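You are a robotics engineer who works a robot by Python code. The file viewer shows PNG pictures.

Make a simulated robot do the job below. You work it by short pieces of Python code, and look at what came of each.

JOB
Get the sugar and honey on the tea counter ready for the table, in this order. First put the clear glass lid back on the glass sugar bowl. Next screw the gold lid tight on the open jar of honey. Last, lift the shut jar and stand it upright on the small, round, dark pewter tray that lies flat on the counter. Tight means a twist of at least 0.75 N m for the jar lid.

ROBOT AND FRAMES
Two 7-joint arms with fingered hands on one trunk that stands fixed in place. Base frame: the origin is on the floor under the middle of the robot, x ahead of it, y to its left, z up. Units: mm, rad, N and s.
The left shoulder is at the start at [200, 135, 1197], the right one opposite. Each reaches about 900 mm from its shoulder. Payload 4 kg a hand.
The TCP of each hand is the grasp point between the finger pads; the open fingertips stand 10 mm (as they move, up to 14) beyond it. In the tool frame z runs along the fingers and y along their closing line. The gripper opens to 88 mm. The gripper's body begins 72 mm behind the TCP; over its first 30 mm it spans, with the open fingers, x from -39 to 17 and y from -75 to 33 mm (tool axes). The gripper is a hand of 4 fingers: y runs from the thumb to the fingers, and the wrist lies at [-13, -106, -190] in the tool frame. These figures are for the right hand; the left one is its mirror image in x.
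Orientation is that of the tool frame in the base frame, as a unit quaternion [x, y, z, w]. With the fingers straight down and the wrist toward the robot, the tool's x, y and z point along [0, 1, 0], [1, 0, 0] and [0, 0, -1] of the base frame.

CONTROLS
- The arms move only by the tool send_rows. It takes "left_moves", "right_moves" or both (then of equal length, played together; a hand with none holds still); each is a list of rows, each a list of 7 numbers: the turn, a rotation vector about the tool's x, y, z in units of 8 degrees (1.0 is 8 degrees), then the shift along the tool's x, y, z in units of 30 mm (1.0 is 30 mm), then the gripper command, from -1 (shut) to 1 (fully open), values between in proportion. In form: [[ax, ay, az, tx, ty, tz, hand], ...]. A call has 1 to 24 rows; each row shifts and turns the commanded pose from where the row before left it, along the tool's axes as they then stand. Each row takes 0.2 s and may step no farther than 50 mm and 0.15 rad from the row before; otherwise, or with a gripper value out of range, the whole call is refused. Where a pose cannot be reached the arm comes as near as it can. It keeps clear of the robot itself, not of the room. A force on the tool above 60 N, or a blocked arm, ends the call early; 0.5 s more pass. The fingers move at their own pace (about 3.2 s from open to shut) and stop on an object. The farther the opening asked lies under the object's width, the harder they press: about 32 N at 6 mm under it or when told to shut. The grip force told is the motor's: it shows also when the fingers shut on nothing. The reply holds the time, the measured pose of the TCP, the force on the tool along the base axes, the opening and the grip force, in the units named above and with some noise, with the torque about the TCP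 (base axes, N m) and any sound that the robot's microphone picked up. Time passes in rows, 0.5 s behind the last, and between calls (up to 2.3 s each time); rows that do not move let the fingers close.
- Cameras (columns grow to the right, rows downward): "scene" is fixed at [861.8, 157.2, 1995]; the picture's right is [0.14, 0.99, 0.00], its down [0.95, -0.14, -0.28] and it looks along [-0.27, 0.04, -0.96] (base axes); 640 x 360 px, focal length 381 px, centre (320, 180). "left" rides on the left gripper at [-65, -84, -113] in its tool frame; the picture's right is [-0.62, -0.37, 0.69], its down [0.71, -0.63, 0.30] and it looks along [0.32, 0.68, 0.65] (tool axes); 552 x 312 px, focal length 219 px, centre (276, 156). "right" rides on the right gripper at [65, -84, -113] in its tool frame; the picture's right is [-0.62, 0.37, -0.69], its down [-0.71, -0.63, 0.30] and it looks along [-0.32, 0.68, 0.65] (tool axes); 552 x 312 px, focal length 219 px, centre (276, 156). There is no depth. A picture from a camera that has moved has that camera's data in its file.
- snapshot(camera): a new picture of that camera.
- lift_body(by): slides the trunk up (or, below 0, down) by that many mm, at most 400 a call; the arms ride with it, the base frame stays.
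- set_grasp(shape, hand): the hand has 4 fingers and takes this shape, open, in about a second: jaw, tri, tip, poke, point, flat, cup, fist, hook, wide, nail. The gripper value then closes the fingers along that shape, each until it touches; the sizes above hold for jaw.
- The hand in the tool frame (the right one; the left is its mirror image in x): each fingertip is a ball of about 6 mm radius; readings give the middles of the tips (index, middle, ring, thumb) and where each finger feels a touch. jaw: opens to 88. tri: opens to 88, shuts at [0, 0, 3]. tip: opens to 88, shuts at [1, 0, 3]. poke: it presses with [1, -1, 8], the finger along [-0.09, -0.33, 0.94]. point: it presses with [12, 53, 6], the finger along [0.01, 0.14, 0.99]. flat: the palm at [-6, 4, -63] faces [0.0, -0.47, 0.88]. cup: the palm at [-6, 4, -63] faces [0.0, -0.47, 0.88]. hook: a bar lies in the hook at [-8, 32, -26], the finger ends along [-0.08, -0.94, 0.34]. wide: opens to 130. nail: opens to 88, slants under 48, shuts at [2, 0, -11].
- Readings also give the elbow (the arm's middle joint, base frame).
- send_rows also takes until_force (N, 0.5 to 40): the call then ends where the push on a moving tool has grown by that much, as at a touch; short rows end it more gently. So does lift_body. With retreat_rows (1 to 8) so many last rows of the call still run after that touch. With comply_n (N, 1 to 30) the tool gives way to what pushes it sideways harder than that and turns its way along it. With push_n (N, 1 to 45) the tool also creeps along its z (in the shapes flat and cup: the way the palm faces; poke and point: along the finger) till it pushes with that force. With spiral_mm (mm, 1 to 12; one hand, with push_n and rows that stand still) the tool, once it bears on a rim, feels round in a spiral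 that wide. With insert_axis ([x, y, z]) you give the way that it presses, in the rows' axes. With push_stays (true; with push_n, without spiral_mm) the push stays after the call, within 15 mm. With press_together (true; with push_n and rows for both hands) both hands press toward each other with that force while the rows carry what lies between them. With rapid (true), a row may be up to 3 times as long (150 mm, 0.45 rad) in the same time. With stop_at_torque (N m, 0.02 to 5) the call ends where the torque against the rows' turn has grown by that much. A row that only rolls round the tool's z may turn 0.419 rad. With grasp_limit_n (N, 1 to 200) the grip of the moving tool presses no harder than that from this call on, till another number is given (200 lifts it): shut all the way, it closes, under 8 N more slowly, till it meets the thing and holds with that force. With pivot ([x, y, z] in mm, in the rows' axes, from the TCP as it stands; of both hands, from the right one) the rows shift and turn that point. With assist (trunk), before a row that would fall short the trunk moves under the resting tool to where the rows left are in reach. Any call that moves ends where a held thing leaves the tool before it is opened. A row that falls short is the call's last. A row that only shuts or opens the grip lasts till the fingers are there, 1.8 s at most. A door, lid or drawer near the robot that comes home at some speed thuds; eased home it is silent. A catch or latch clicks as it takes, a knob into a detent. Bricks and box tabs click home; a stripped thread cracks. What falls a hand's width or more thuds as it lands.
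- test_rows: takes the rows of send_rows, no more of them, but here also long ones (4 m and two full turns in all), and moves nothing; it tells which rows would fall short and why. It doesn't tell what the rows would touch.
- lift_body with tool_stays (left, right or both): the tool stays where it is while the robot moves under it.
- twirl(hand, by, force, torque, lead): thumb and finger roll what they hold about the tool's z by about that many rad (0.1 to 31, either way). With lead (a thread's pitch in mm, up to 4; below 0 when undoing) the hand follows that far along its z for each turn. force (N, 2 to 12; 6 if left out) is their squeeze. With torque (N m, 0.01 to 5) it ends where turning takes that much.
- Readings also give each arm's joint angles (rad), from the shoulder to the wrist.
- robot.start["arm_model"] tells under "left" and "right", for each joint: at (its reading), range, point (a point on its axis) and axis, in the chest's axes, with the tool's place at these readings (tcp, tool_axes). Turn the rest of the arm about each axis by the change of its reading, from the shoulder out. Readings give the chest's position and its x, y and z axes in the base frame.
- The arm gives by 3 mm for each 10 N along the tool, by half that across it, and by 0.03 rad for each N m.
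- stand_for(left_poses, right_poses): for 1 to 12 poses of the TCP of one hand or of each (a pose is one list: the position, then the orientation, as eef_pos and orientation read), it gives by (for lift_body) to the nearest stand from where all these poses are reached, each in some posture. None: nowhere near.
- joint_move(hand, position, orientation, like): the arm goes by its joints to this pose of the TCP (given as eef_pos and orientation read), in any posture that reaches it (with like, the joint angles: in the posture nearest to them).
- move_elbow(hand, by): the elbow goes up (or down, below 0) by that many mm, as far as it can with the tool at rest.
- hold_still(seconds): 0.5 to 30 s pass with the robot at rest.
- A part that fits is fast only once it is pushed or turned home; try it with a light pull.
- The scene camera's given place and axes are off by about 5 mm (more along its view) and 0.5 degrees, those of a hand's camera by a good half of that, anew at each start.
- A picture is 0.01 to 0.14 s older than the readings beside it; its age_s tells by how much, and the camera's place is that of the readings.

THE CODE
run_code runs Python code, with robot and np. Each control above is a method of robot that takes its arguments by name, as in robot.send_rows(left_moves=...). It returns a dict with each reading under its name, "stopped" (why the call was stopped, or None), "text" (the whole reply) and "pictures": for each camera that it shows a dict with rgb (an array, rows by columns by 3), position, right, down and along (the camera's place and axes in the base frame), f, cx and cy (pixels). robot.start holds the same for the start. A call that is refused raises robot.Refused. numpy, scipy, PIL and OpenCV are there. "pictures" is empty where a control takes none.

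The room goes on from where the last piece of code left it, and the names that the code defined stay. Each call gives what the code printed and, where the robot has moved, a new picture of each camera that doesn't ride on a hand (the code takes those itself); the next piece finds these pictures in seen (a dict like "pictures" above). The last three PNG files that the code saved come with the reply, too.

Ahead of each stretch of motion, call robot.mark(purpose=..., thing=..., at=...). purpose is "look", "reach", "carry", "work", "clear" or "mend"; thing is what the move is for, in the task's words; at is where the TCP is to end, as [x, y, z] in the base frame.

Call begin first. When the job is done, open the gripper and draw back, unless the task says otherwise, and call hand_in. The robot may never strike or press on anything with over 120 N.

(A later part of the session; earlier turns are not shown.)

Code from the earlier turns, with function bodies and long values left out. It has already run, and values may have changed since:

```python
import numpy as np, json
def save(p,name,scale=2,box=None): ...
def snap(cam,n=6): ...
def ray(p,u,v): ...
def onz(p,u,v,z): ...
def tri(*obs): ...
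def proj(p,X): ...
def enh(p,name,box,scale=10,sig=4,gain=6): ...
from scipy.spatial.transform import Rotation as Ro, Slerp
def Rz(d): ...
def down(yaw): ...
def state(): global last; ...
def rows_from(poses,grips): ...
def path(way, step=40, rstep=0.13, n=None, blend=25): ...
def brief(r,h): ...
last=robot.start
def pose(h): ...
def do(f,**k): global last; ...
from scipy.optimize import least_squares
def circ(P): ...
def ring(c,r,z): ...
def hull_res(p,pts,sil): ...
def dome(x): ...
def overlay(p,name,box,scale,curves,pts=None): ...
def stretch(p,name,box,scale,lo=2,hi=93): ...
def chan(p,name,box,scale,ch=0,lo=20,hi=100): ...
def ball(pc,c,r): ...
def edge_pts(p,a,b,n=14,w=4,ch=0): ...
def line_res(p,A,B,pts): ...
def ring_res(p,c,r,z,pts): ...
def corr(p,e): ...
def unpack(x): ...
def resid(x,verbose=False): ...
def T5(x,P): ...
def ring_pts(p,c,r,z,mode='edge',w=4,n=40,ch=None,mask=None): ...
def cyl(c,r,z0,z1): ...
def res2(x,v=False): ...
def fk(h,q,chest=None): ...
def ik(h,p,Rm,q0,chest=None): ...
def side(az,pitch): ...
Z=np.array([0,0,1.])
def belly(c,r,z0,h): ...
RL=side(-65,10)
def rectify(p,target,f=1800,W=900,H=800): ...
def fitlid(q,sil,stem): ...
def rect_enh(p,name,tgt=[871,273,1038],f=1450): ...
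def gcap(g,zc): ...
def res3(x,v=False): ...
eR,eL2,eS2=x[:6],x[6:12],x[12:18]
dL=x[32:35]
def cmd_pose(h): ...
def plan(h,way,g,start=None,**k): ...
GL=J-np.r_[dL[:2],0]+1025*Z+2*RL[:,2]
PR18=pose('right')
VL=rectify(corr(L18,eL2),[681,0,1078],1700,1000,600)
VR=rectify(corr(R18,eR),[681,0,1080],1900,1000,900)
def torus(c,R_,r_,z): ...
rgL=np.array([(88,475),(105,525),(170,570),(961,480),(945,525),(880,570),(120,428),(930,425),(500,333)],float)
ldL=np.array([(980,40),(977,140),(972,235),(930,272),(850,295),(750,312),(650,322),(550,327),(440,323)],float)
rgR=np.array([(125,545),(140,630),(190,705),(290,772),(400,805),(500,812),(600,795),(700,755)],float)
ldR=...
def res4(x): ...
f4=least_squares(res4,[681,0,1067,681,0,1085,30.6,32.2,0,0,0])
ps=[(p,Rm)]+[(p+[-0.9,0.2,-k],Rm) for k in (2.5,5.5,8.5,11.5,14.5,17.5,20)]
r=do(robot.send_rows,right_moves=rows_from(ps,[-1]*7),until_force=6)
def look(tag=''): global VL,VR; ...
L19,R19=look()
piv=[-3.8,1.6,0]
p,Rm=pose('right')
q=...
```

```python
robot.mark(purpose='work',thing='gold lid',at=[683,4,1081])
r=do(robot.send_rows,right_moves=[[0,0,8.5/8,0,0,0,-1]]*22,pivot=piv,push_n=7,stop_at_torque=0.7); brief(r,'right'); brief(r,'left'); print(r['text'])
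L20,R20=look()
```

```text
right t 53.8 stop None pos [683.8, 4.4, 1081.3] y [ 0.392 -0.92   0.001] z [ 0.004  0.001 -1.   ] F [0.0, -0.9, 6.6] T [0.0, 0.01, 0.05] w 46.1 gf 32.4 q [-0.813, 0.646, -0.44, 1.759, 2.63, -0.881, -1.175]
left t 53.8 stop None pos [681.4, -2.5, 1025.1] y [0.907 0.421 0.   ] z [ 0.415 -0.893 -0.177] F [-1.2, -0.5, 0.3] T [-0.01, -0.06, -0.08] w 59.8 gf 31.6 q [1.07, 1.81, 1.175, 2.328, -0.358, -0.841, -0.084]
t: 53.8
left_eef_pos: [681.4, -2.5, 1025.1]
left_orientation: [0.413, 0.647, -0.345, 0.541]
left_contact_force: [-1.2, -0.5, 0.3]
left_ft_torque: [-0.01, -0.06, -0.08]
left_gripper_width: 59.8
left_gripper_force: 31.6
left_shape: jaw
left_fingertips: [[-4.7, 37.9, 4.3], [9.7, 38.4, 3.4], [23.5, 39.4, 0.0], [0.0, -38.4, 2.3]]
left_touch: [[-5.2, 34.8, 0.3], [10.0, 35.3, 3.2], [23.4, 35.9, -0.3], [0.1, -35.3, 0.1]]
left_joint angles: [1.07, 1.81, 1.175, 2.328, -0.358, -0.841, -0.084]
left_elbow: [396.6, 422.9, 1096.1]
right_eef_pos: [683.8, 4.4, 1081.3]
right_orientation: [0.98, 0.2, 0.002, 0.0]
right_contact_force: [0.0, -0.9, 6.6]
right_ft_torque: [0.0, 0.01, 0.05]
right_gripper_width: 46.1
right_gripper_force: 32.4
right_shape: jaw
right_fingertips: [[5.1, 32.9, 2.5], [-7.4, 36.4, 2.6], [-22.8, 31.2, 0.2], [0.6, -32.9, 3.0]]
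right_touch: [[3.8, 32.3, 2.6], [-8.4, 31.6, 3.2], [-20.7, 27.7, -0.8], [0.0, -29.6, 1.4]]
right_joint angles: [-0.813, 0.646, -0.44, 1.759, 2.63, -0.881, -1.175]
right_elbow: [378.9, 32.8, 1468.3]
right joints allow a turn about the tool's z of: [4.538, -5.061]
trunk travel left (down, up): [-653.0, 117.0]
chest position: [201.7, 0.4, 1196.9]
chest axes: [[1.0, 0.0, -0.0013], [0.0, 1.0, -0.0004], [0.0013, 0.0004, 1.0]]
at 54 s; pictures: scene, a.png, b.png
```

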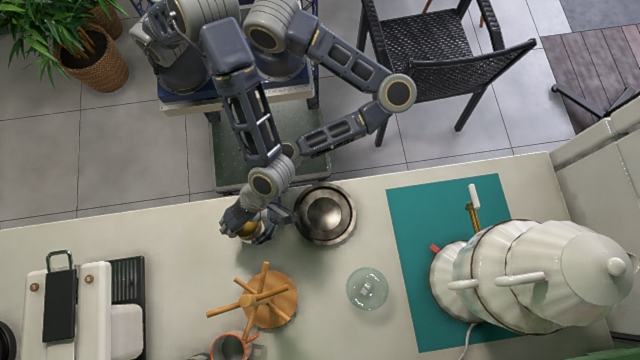

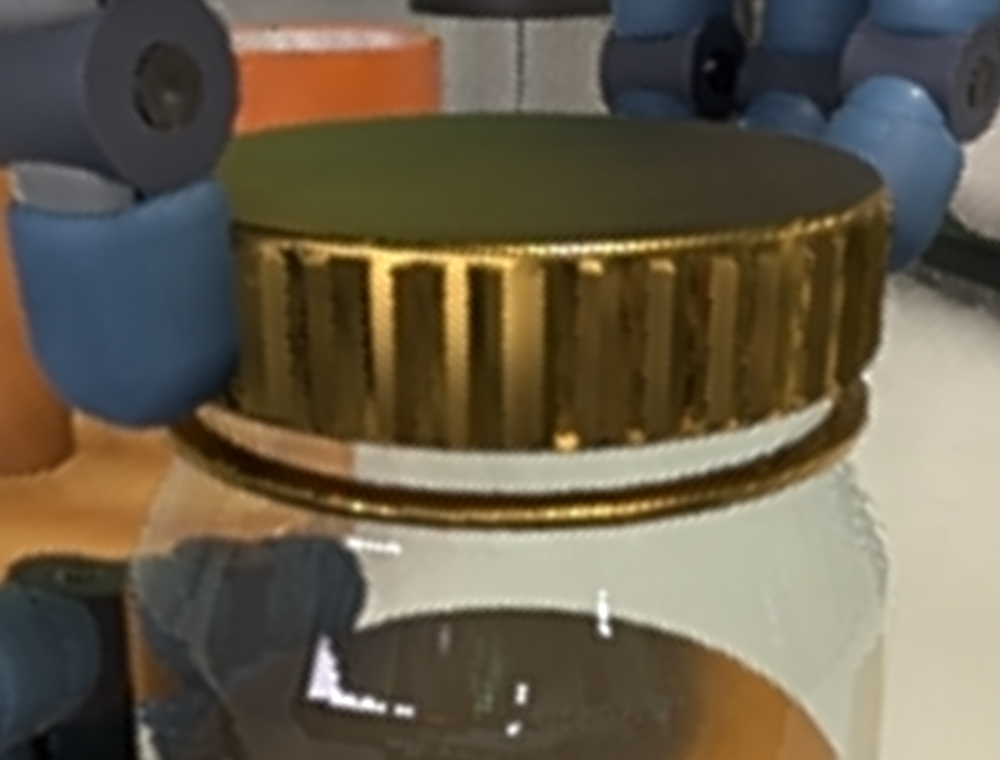

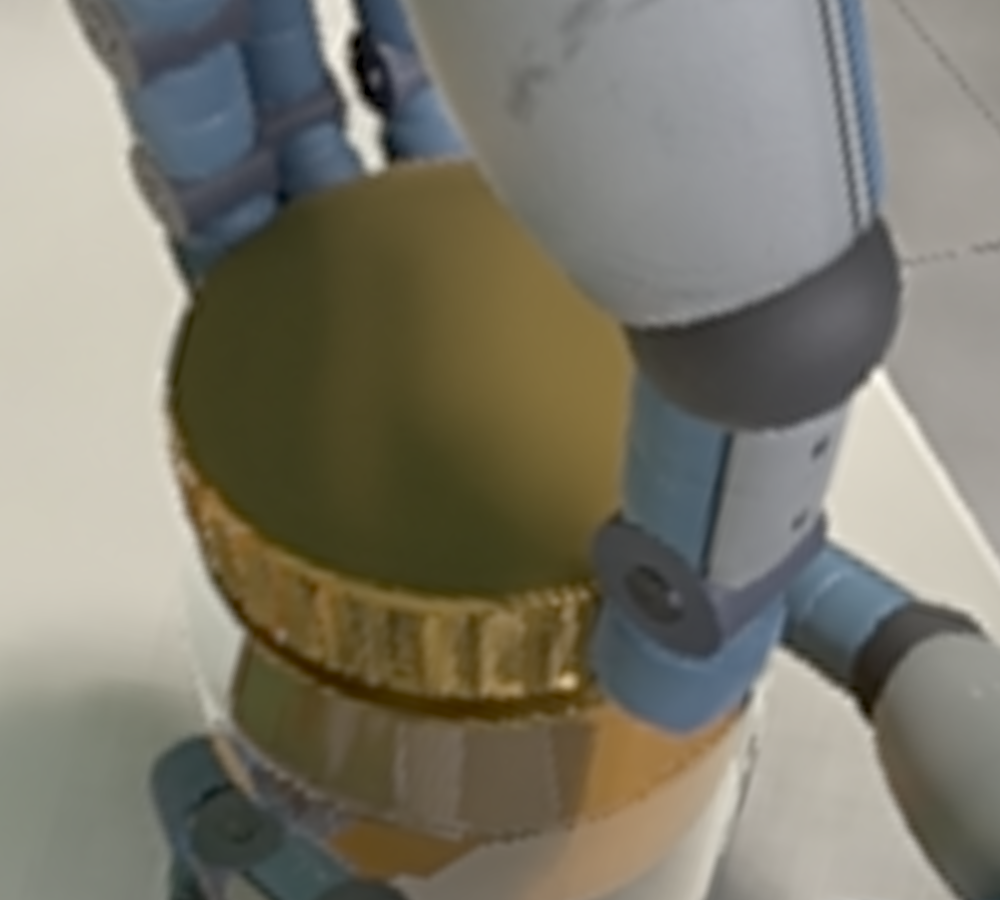

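```python
cr=cmd_pose('right'); print(cr[0],cr[1][:,2])
dz=1082.3-cr[0][2]
w=np.array([.5,.9]+[1]*9+[.9,.5]); w=w/w.sum()*187/8
rows=[[0,0,0,0,0,-min(dz,2.2)/30,0.95],[0,0,0,0,0,0,0.95]]+[[0,0,-float(a),0,0,0,0.95] for a in w]
rows[2][5]=-max(dz-2.2,0)/30
print(np.round(rows,2)[:4],robot.test_rows(right_moves=rows)['text'])
r=do(robot.send_rows,right_moves=rows,pivot=piv); brief(r,'right'); brief(r,'left')
p,Rm=pose('right'); cen=p+Rm@np.array(piv); print(cen)
if r['stopped'] is None and np.linalg.norm(cen[:2]-[680.7,1.4])<2.5 and abs(cen[2]-1082.3)<1.6:
    r=do(robot.send_rows,right_moves=[[0,0,0,0,0,0,-1]]); brief(r,'right'); print(r['right_fingertips'],r.get('right_touch'))
L21,R21=look()
```

```text
[ 682.52941512    3.99116328 1077.82479793] [ 0.00020833  0.         -0.99999998]
[[ 0.    0.    0.    0.    0.   -0.07  0.95]
 [ 0.    0.    0.    0.    0.    0.    0.95]
 [ 0.    0.   -0.99  0.    0.   -0.08  0.95]
 [ 0.    0.   -1.78  0.    0.    0.    0.95]] every row is in reach
right fingertips at the last pose, as now bent (base frame): [[661.0, 31.0, 1080.0], [672.0, 39.0, 1080.0], [687.0, 42.0, 1083.0], [698.0, -25.0, 1080.0]]
right t 57.9 stop None pos [678.2, -2.4, 1082.5] y [-0.5    0.866  0.001] z [ 0.001  0.002 -1.   ] F [0.2, 0.5, -1.1] T [-0.03, -0.01, -0.04] w 78.5 gf 0.1 q [-0.305, 0.752, -0.337, 1.51, 0.801, 1.377, -2.435]
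left t 57.9 stop None pos [681.5, -2.5, 1025.0] y [ 0.906  0.424 -0.002] z [ 0.417 -0.892 -0.176] F [-0.3, -1.2, 0.9] T [0.0, 0.03, 0.0] w 59.9 gf 32.0 q [1.07, 1.81, 1.175, 2.33, -0.356, -0.845, -0.084]
[ 680.68986592    0.88640135 1082.51156963]
right t 59.9 stop None pos [679.0, -1.5, 1082.5] y [-0.5    0.866 -0.001] z [ 0.002  0.001 -1.   ] F [-0.1, -1.7, 0.6] T [-0.02, -0.01, -0.01] w 47.1 gf 31.3 q [-0.305, 0.752, -0.337, 1.51, 0.801, 1.375, -2.433]
[[5.0, 35.2, 2.2], [-10.5, 35.8, 2.7], [-23.5, 31.2, 0.0], [0.8, -33.0, 3.1]] [[5.4, 31.9, 2.6], [-8.6, 33.3, 3.9], [-21.1, 28.8, 0.0], [0.3, -30.5, 1.2]]
at 60 s; pictures: scene, a.png, b.png
```

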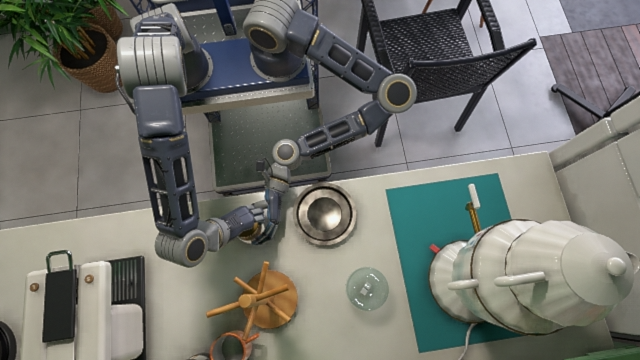

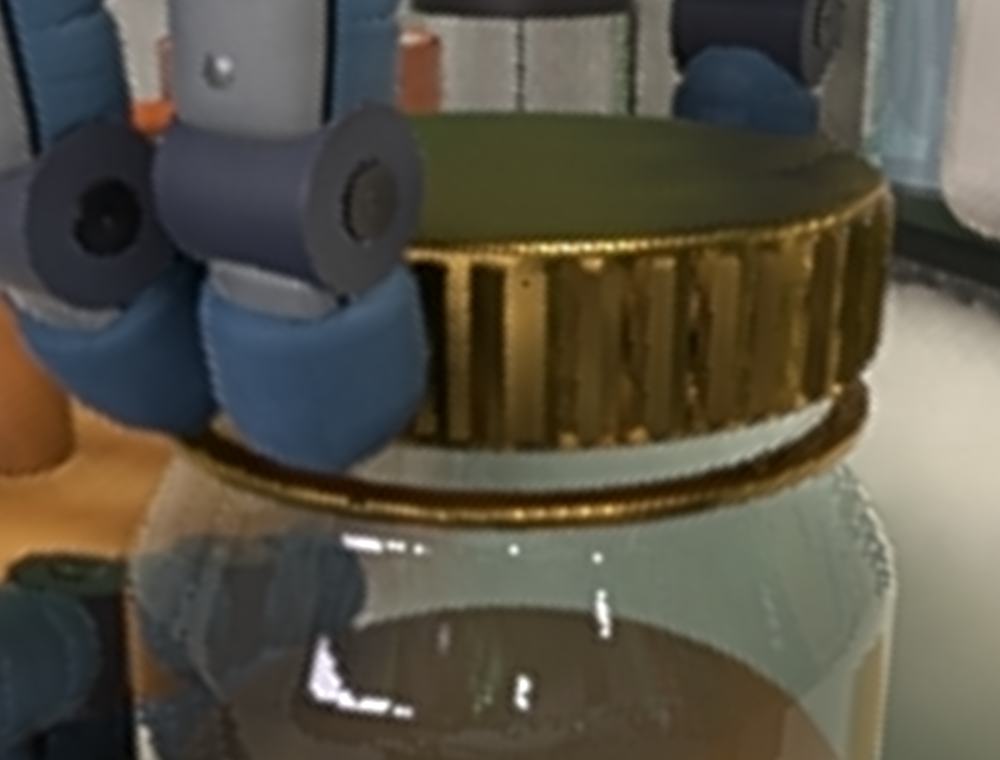

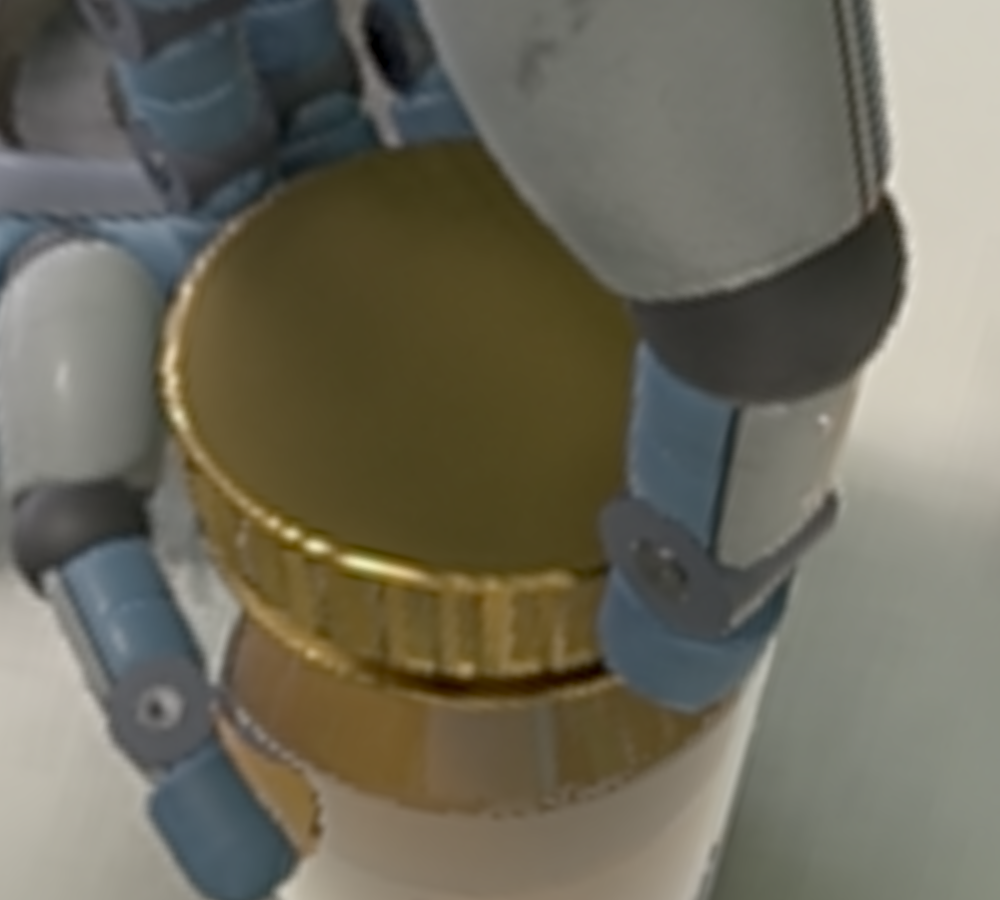

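```python
piv=[-3.6,1.6,0]
r=do(robot.send_rows,right_moves=[[0,0,7.8/8,0,0,0,-1]]*24,pivot=piv,push_n=6,stop_at_torque=0.35); brief(r,'right'); brief(r,'left')
print([ (k,r[k]) for k in r if 'sound' in k or 'hear' in k]); print(r['right_fingertips'],r['left_fingertips'])
def yaw(): y=pose('right')[1][:,1]; return round(np.degrees(np.arctan2(y[1],y[0])),1)
print(yaw())
L22,R22=look()
```

```text
right t 62.6 stop stopped in row 11 (right hand): the torque grew by the amount asked; the commanded pose is now the measured one pos [675.7, 2.6, 1080.6] y [0.662 0.749 0.001] z [-0.001  0.003 -1.   ] F [0.3, -2.7, 0.6] T [0.01, -0.01, 0.32] w 45.4 gf 32.2 q [-0.415, 0.485, -0.363, 2.03, 1.403, 0.581, -1.922]
left t 62.6 stop stopped in row 11 (right hand): the torque grew by the amount asked; the commanded pose is now the measured one pos [681.6, -2.6, 1025.1] y [ 0.913  0.409 -0.003] z [ 0.402 -0.899 -0.176] F [0.2, 2.4, 0.6] T [-0.03, 0.0, -0.31] w 59.7 gf 31.9 q [1.075, 1.805, 1.176, 2.323, -0.358, -0.817, -0.079]
[]
[[6.4, 33.6, 3.7], [-8.9, 36.1, 2.2], [-23.5, 31.2, 0.0], [-2.7, -33.4, 1.6]] [[-4.7, 37.9, 4.3], [9.6, 37.0, 3.8], [23.5, 39.4, 0.0], [0.0, -38.4, 2.3]]
48.5
at 63 s; pictures: scene, a.png, b.png
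```

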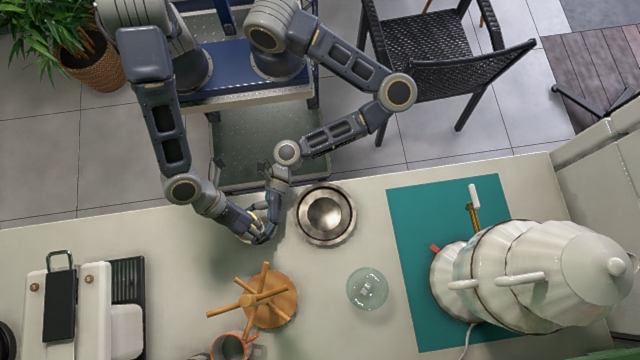

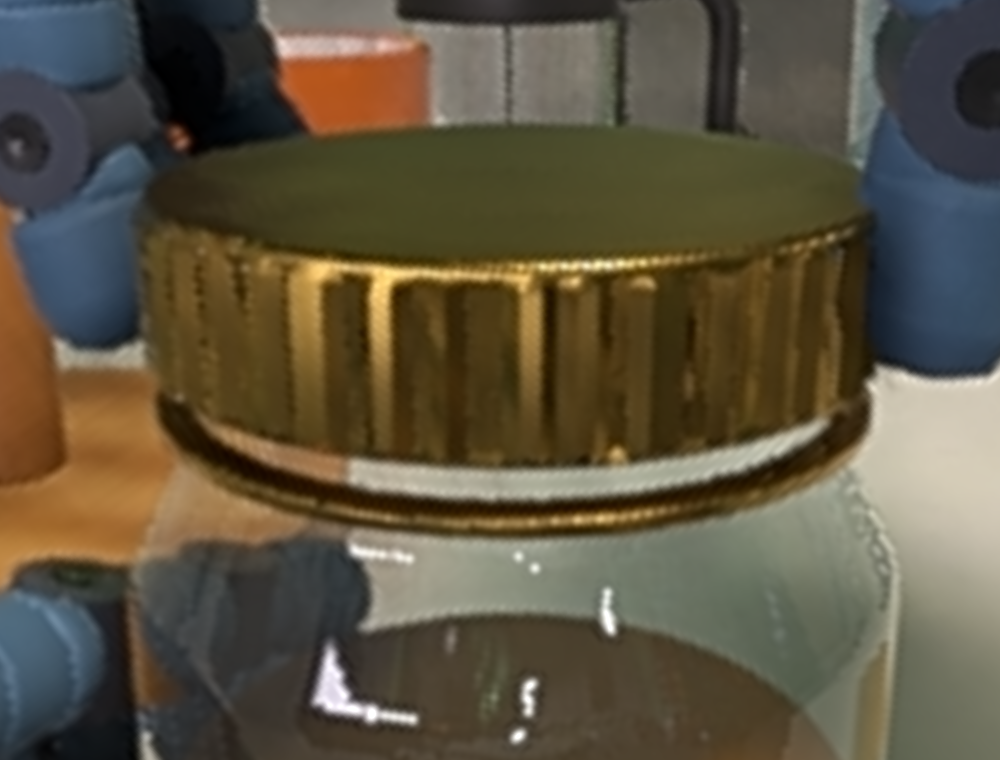

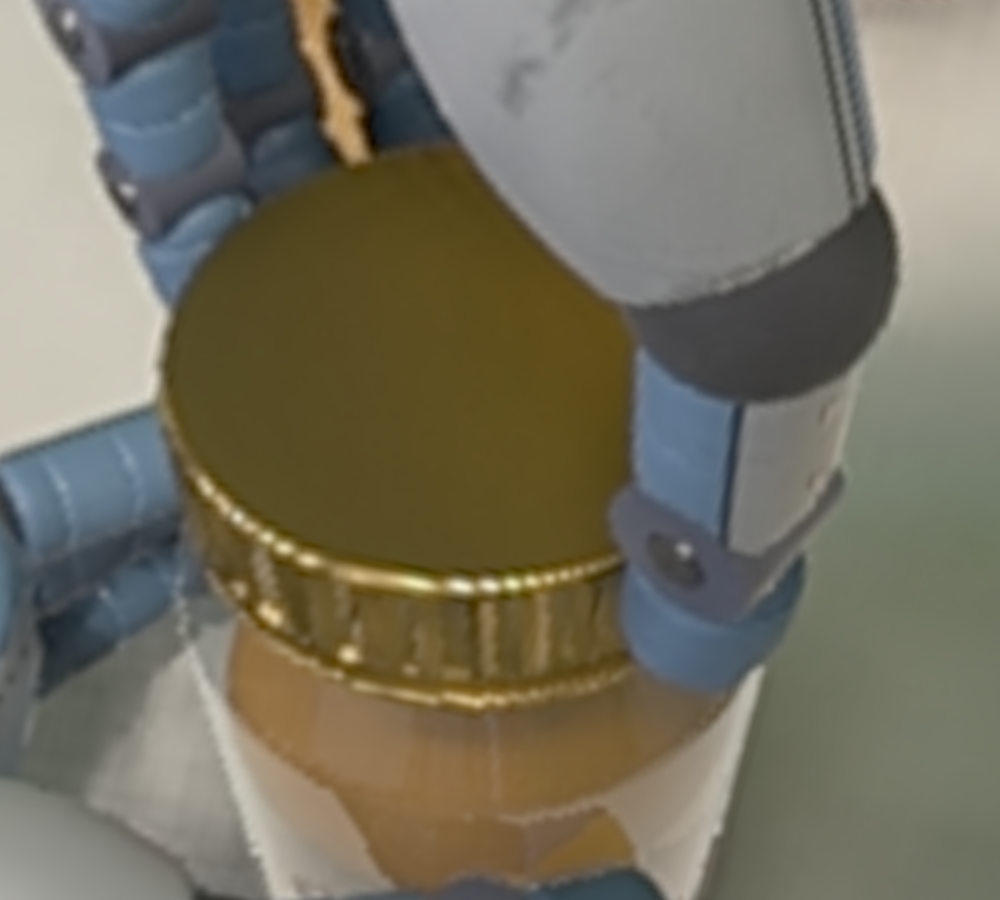

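```python
r=do(robot.send_rows,right_moves=[[0,0,2.5/8,0,0,0,-1]]*20,pivot=piv,push_n=5,stop_at_torque=0.72); brief(r,'right'); brief(r,'left')
print(r['text']); print(yaw())
L23,R23=look()
```

```text
right t 66.5 stop stopped in row 12 (right hand): the held thing left the tool; the commanded pose is now the measured one pos [681.8, 14.2, 1082.2] y [0.911 0.413 0.012] z [ 0.007  0.015 -1.   ] F [9.3, 5.8, 0.5] T [0.01, -0.03, 0.13] w 11.8 gf 31.6 q [-0.511, 0.443, -0.339, 2.1, 1.731, 0.262, -1.819]
left t 66.5 stop stopped in row 12 (right hand): the held thing left the tool; the commanded pose is now the measured one pos [676.1, -10.9, 1028.4] y [0.916 0.401 0.032] z [ 0.4   -0.9   -0.175] F [-7.8, -4.8, -0.9] T [0.24, -0.47, 0.12] w 62.0 gf 31.8 q [1.058, 1.813, 1.171, 2.337, -0.386, -0.848, -0.098]
t: 66.5
left_eef_pos: [676.1, -10.9, 1028.4]
left_orientation: [0.428, 0.636, -0.341, 0.544]
left_contact_force: [-7.8, -4.8, -0.9]
left_ft_torque: [0.24, -0.47, 0.12]
left_gripper_width: 62.0
left_gripper_force: 31.8
left_shape: jaw
left_fingertips: [[-5.7, 35.4, 3.9], [9.1, 36.7, 2.4], [22.1, 38.9, 0.1], [2.4, -39.0, 1.5]]
left_touch: [[-5.3, 33.7, 0.5], [9.2, 34.1, 3.1], [23.2, 35.3, -0.3], [0.7, -37.7, -1.0]]
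left_joint angles: [1.058, 1.813, 1.171, 2.337, -0.386, -0.848, -0.098]
left_elbow: [400.8, 419.5, 1097.9]
right_eef_pos: [681.8, 14.2, 1082.2]
right_orientation: [0.542, 0.841, 0.008, -0.001]
right_contact_force: [9.3, 5.8, 0.5]
right_ft_torque: [0.01, -0.03, 0.13]
right_gripper_width: 11.8
right_gripper_force: 31.6
right_shape: jaw
right_fingertips: [[1.0, 8.1, 1.5], [-9.8, 14.3, 2.3], [-23.5, 15.9, -0.8], [8.8, 14.7, -9.4]]
right_touch: [[2.7, 9.7, -2.9], [-10.2, 10.4, 3.1], [-23.1, 12.0, -0.5], -]
right_joint angles: [-0.511, 0.443, -0.339, 2.1, 1.731, 0.262, -1.819]
right_elbow: [364.5, -53.0, 1508.3]
right joints allow a turn about the tool's z of: [6.109, -3.491]
trunk travel left (down, up): [-653.0, 117.0]
chest position: [201.9, 0.3, 1196.4]
chest axes: [[1.0, 0.0, -0.0015], [0.0, 1.0, -0.0004], [0.0015, 0.0004, 1.0]]
stopped in row 12 (right hand): the held thing left the tool; the commanded pose is now the measured one
24.4
at 67 s; pictures: scene, a.png, b.png
```

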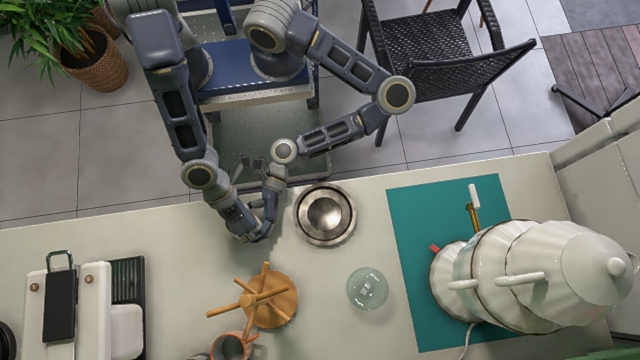

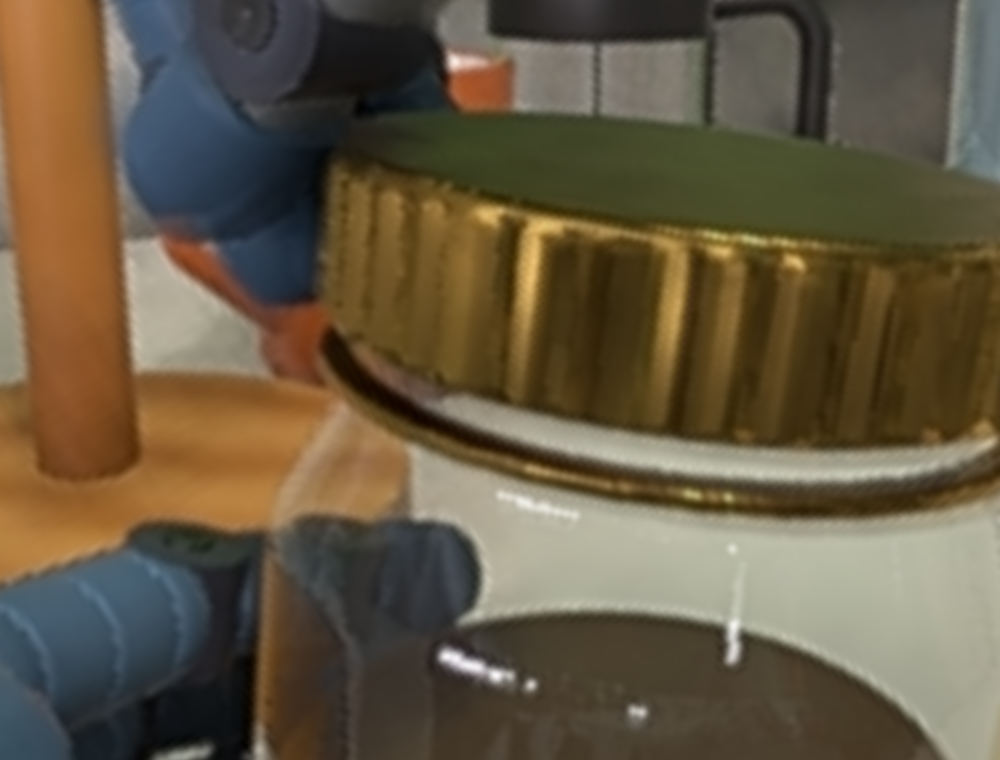

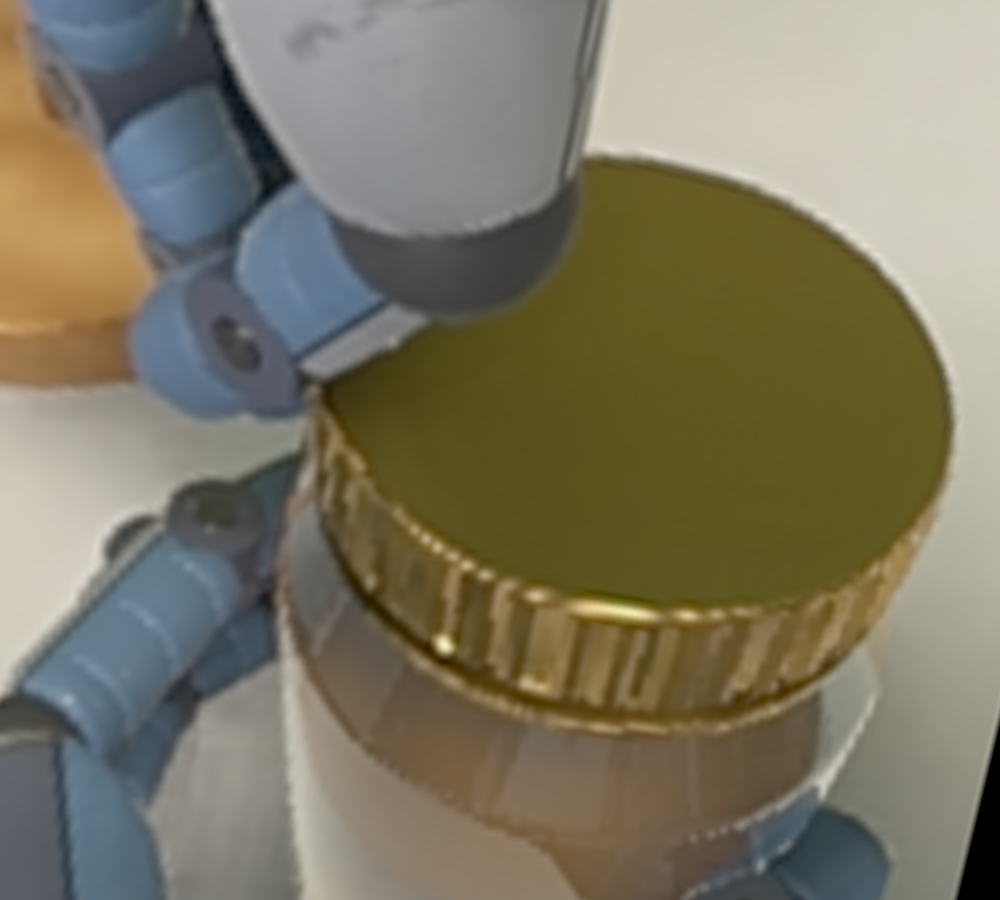

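```python
cl=cmd_pose('left'); cr=cmd_pose('right'); print(cl[0],cl[1].round(3),cr[0],cr[1].round(3))
save(L23,'a.png',2); save(R23,'b.png',2); save(rectify(corr(L23,eL2),[675,-8,1035],900,900,1000),'c.png',1)
```

```text
[ 678.27400911   -8.8956809  1027.62749069] [[-0.056  0.914  0.403]
 [ 0.165  0.406 -0.899]
 [-0.985  0.016 -0.174]] [ 678.55780563   11.79722158 1080.35211339] [[-0.409  0.913  0.006]
 [ 0.913  0.409  0.012]
 [ 0.008  0.01  -1.   ]]
at 67 s; pictures: scene, a.png, b.png, c.png
```

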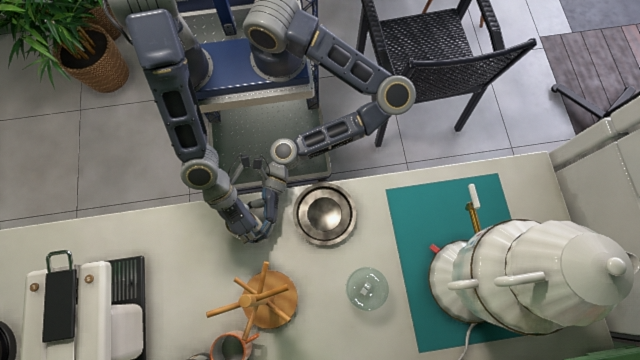

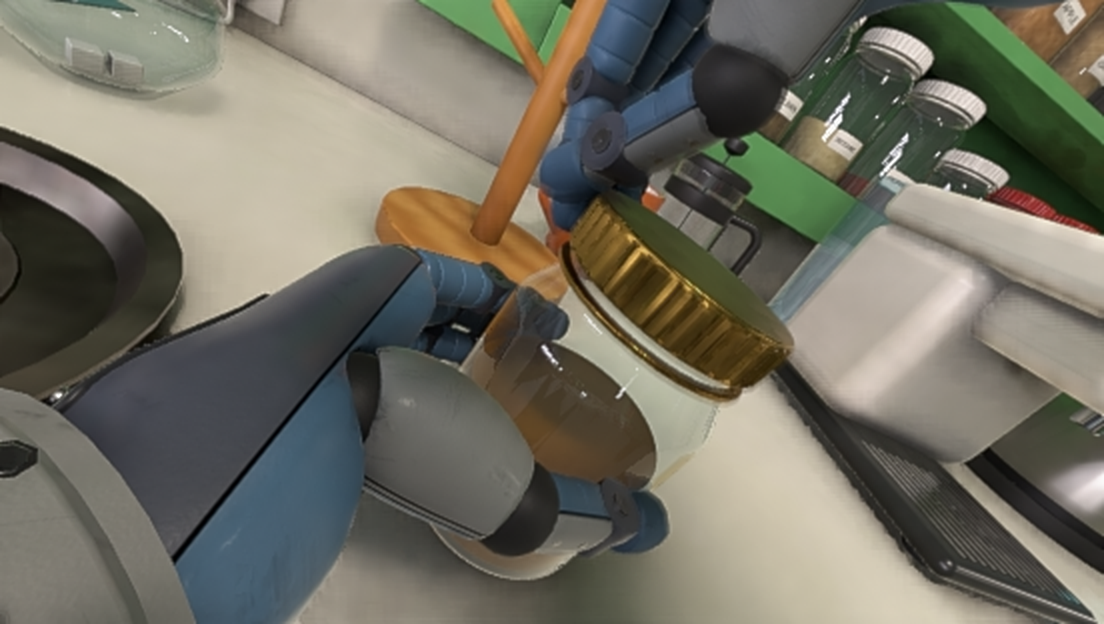

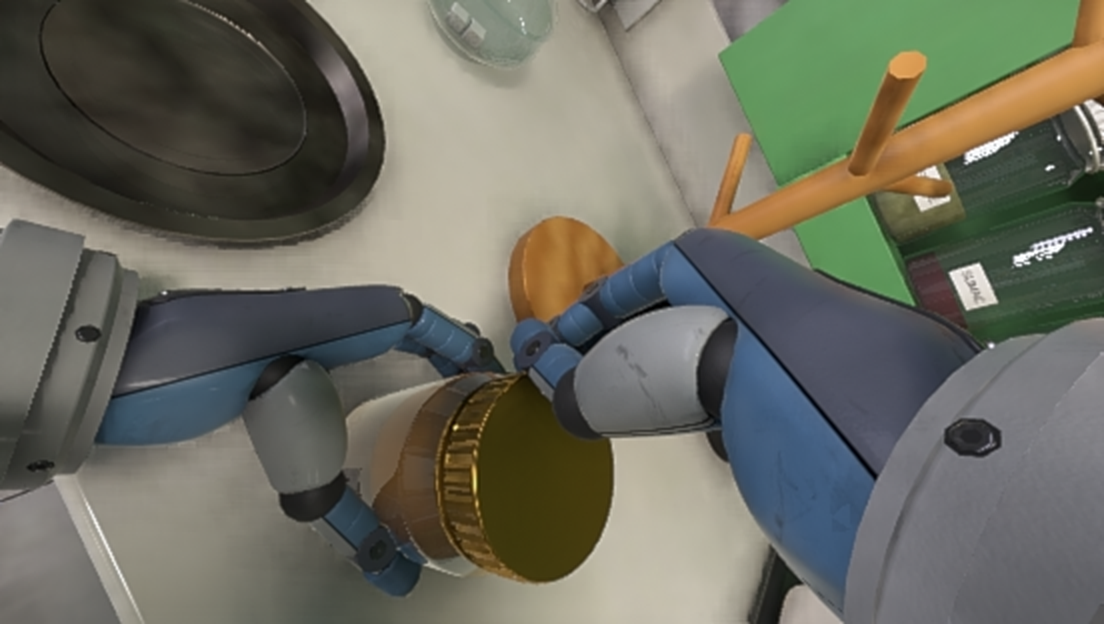

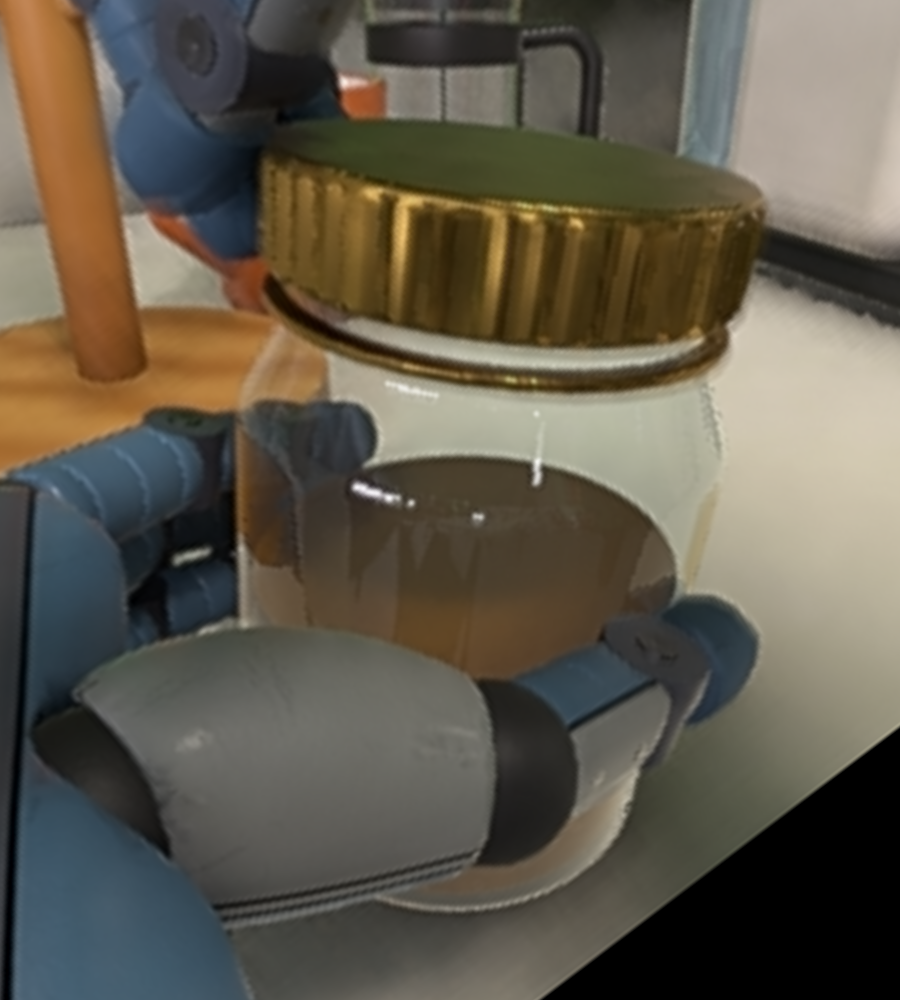

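```python
R2=down(75); J=np.array([680.7,1.2,0]); up=J+1100*Z-R2@np.array(piv)
robot.mark(purpose='mend',thing='gold lid and jar of honey',at=[float(v) for v in up.round()])
p,Rm=cr
a=p+4*Rm[:,1]+4*Z; b=p+6*Rm[:,1]+21*Z
ps=[cr,(a,Rm),((a+b)/2,Rm),(b,Rm)]+path([(b,Rm),(up,R2)],n=10)[1:]
rrows=rows_from(ps,[0.95]*13)
ls=[cl]*4+path([cl,(GL,RL)],n=5)[1:]+[(GL,RL)]*5
lrows=rows_from(ls,[-1]*13)
r=do(robot.send_rows,left_moves=lrows,right_moves=rrows); brief(r,'right'); brief(r,'left'); print(r['left_fingertips'],r.get('left_touch'),r['right_fingertips'],r.get('left_mean force'))
L24,R24=look(); save(rectify(corr(L24,eL2),[680,0,1035],900,900,1000),'c.png',1)
```

```text
right t 70.2 stop None pos [677.4, -0.9, 1099.5] y [ 0.258  0.966 -0.002] z [ 0.002 -0.002 -1.   ] F [-0.5, -0.3, -0.3] T [0.04, -0.03, -0.02] w 83.3 gf 0.1 q [-0.279, 0.532, -0.281, 1.843, 1.065, 0.892, -2.016]
left t 70.2 stop None pos [679.8, -1.2, 1025.9] y [ 0.907  0.421 -0.003] z [ 0.414 -0.895 -0.165] F [-2.0, -0.4, 2.8] T [-0.14, 0.05, -0.06] w 53.4 gf 32.2 q [1.077, 1.815, 1.173, 2.328, -0.368, -0.834, -0.075]
[[-4.9, 37.6, 3.5], [9.0, 37.9, 2.9], [22.1, 38.9, 0.1], [0.8, -37.9, 1.7]] [[-4.6, 34.0, -0.3], [9.3, 35.0, 3.3], [21.7, 36.3, -0.3], [0.4, -35.3, -2.2]] [[5.0, 47.9, 3.2], [-8.5, 48.7, 2.8], [-23.5, 48.5, 0.0], [0.6, -49.3, 1.2]] None
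at 70 s; pictures: scene, a.png, b.png, c.png
```

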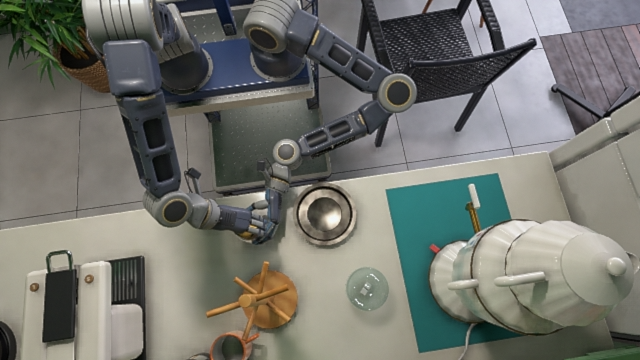

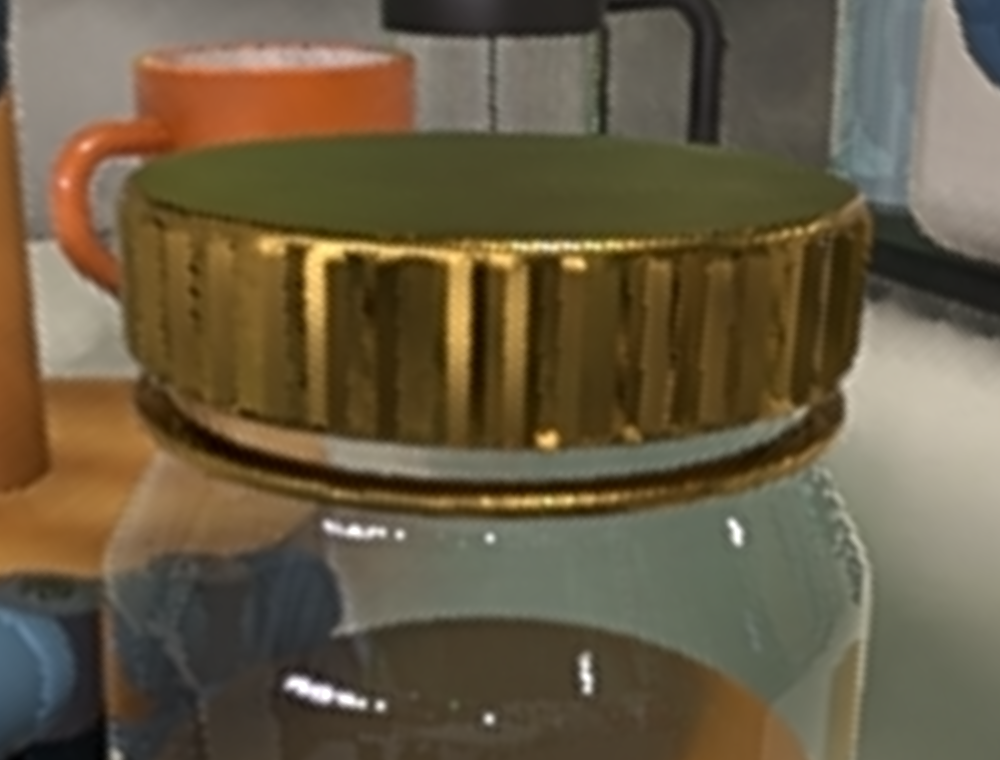

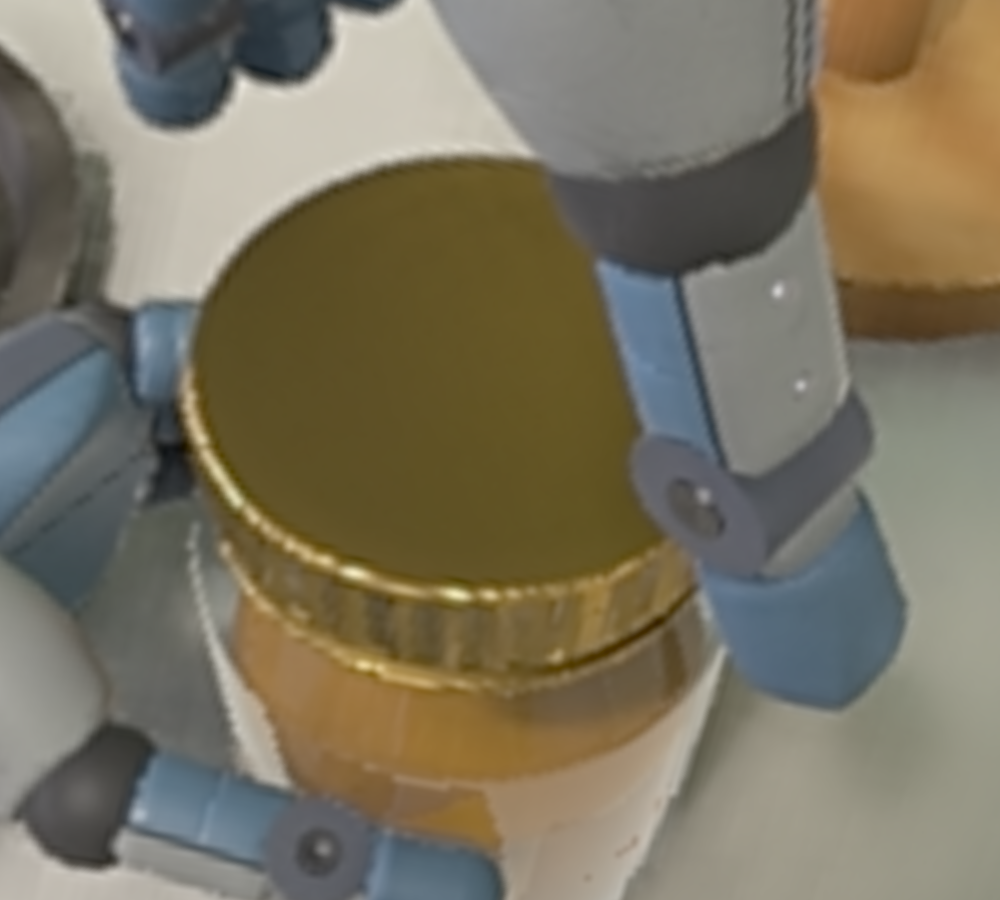

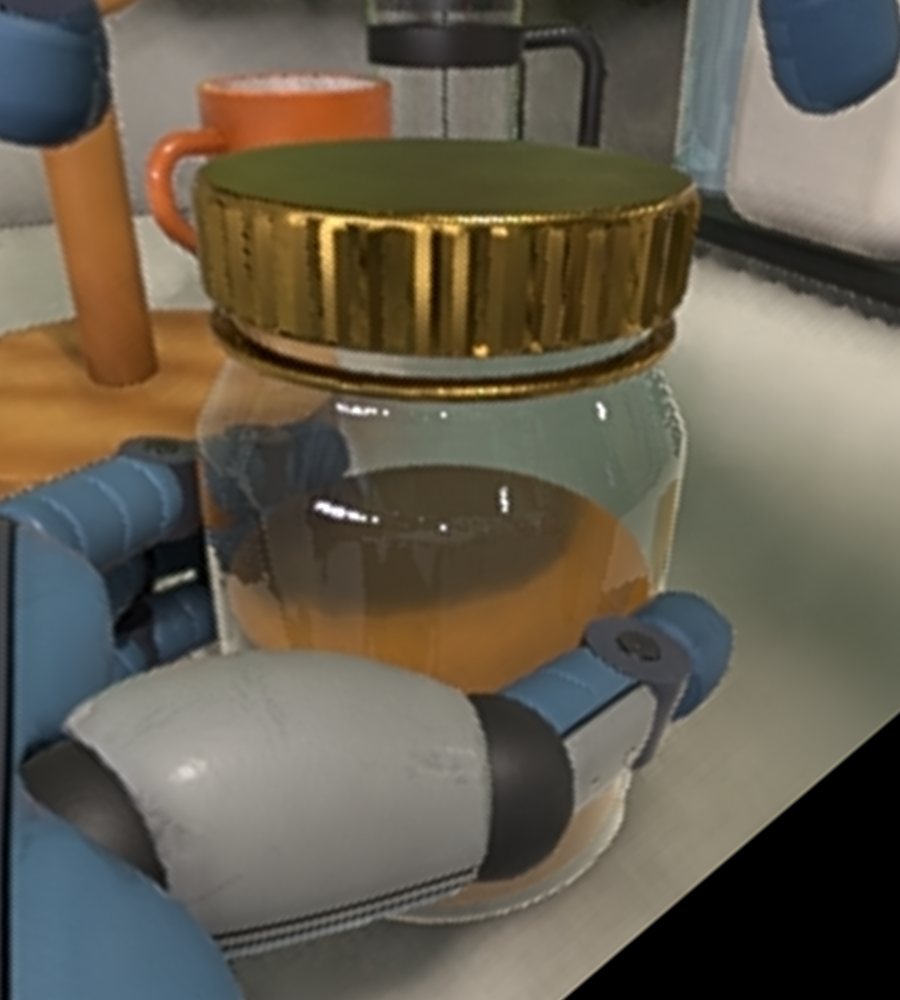

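```python
rgL=np.array([(135,400),(160,440),(250,487),(380,512),(520,517),(680,502),(790,468),(847,410)],float)
ldL=np.array([(120,205),(128,350),(180,395),(330,437),(500,448),(680,437),(800,408),(862,350),(872,210),(800,165),(650,138),(480,131),(300,141),(180,163)],float)
rgR=np.array([(222,555),(270,615),(360,670),(490,692),(600,672),(680,625)],float)
ldR=np.array([(181,380),(205,295),(280,205),(380,163),(470,155),(195,470),(260,578),(360,650),(480,672),(600,648)],float)
def res5(x):
    vl=dict(VL); vl['position']=VL['position']+x[5:8]; vr=dict(VR); vr['position']=VR['position']+x[8:11]
    M=Ro.from_rotvec(np.radians([x[3],x[4],0])); T=M.apply(torus((0,0),30.4,1.4,-x[11]))+x[:3]; C=M.apply(gcap([0,0,14,32.1],0))+x[:3]
    return np.r_[hull_res(vl,T,rgL)/3,hull_res(vl,C,ldL)/3,hull_res(vr,T,rgR)/4,hull_res(vr,C,ldR)/4,(x[5:8]-dL)/1.2,x[8:11]/1.2]
f5=least_squares(res5,[681,0,1070,0,0,0,0,0,0,0,0,3.4]); print(f5.x.round(1),f5.fun.round(1))
```

```text
[ 678.9    2.1 1073.5    1.     0.8    0.8    0.6    2.    -0.2    0.3   -1.7    4.4] [ 0.6 -0.3  0.5  0.3 -0.2 -0.3 -0.5 -0.9 -0.1  0.5 -1.   0.3  0.   0.3  0.3  1.   0.3 -1.   0.8  0.9 -0.2 -1.4  1.1  0.4  0.1  0.1  0.9  1.4  0.2 -0.5  1.1
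  0.5 -0.6  0.8 -1.9 -0.5 -0.3 -0.7  0.2 -0.3  1.4 -0.2  0.3 -1.4]
at 70 s; pictures: none, as the robot has not moved
```

```python
R3=down(75)@Ro.from_rotvec(np.radians([-1.5,0,0])).as_matrix(); print(R3[:,1])
J=np.array([679.3,1.9,0]); piv=[-3.8,1.6,0]; tg=J+1078.4*Z-R3@np.array(piv)
robot.mark(purpose='mend',thing='gold lid',at=[float(v) for v in tg.round()])
rows=plan('right',[(tg,R3)],0.8,n=4)
r=do(robot.send_rows,right_moves=rows); brief(r,'right'); print(tg)
r=do(robot.send_rows,right_moves=[[0,0,0,0,0,0,-0.3]]*3); brief(r,'right'); brief(r,'left'); print(r['right_fingertips'],r.get('right_touch'))
L25,R25=look()
```

```text
[0.25873035 0.96559483 0.02617695]
right t 71.5 stop None pos [672.5, 1.4, 1077.6] y [0.258 0.966 0.022] z [ 0.001  0.022 -1.   ] F [-0.8, -0.6, 0.5] T [-0.01, 0.0, -0.04] w 79.9 gf 0.0 q [-0.246, 0.565, -0.246, 1.876, 1.134, 0.866, -2.105]
[ 675.21551329    1.33856065 1078.35811688]
right t 72.9 stop None pos [672.7, 1.1, 1077.6] y [0.258 0.966 0.02 ] z [ 0.001  0.02  -1.   ] F [0.4, -1.5, -0.4] T [-0.03, 0.0, 0.0] w 49.5 gf 32.0 q [-0.246, 0.565, -0.246, 1.876, 1.133, 0.866, -2.103]
left t 72.9 stop None pos [680.1, -1.1, 1025.9] y [ 0.907  0.421 -0.001] z [ 0.415 -0.894 -0.17 ] F [-0.4, 1.0, 1.1] T [-0.13, -0.02, 0.0] w 53.8 gf 31.9 q [1.075, 1.812, 1.173, 2.33, -0.365, -0.838, -0.079]
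[[4.6, 34.8, 4.0], [-9.7, 37.2, 2.8], [-24.4, 33.2, -0.2], [1.1, -33.0, 2.7]] [[5.2, 32.6, 4.0], [-8.9, 33.6, 2.8], [-20.5, 30.0, 0.7], [1.0, -31.1, 2.5]]
at 73 s; pictures: scene, a.png, b.png
```

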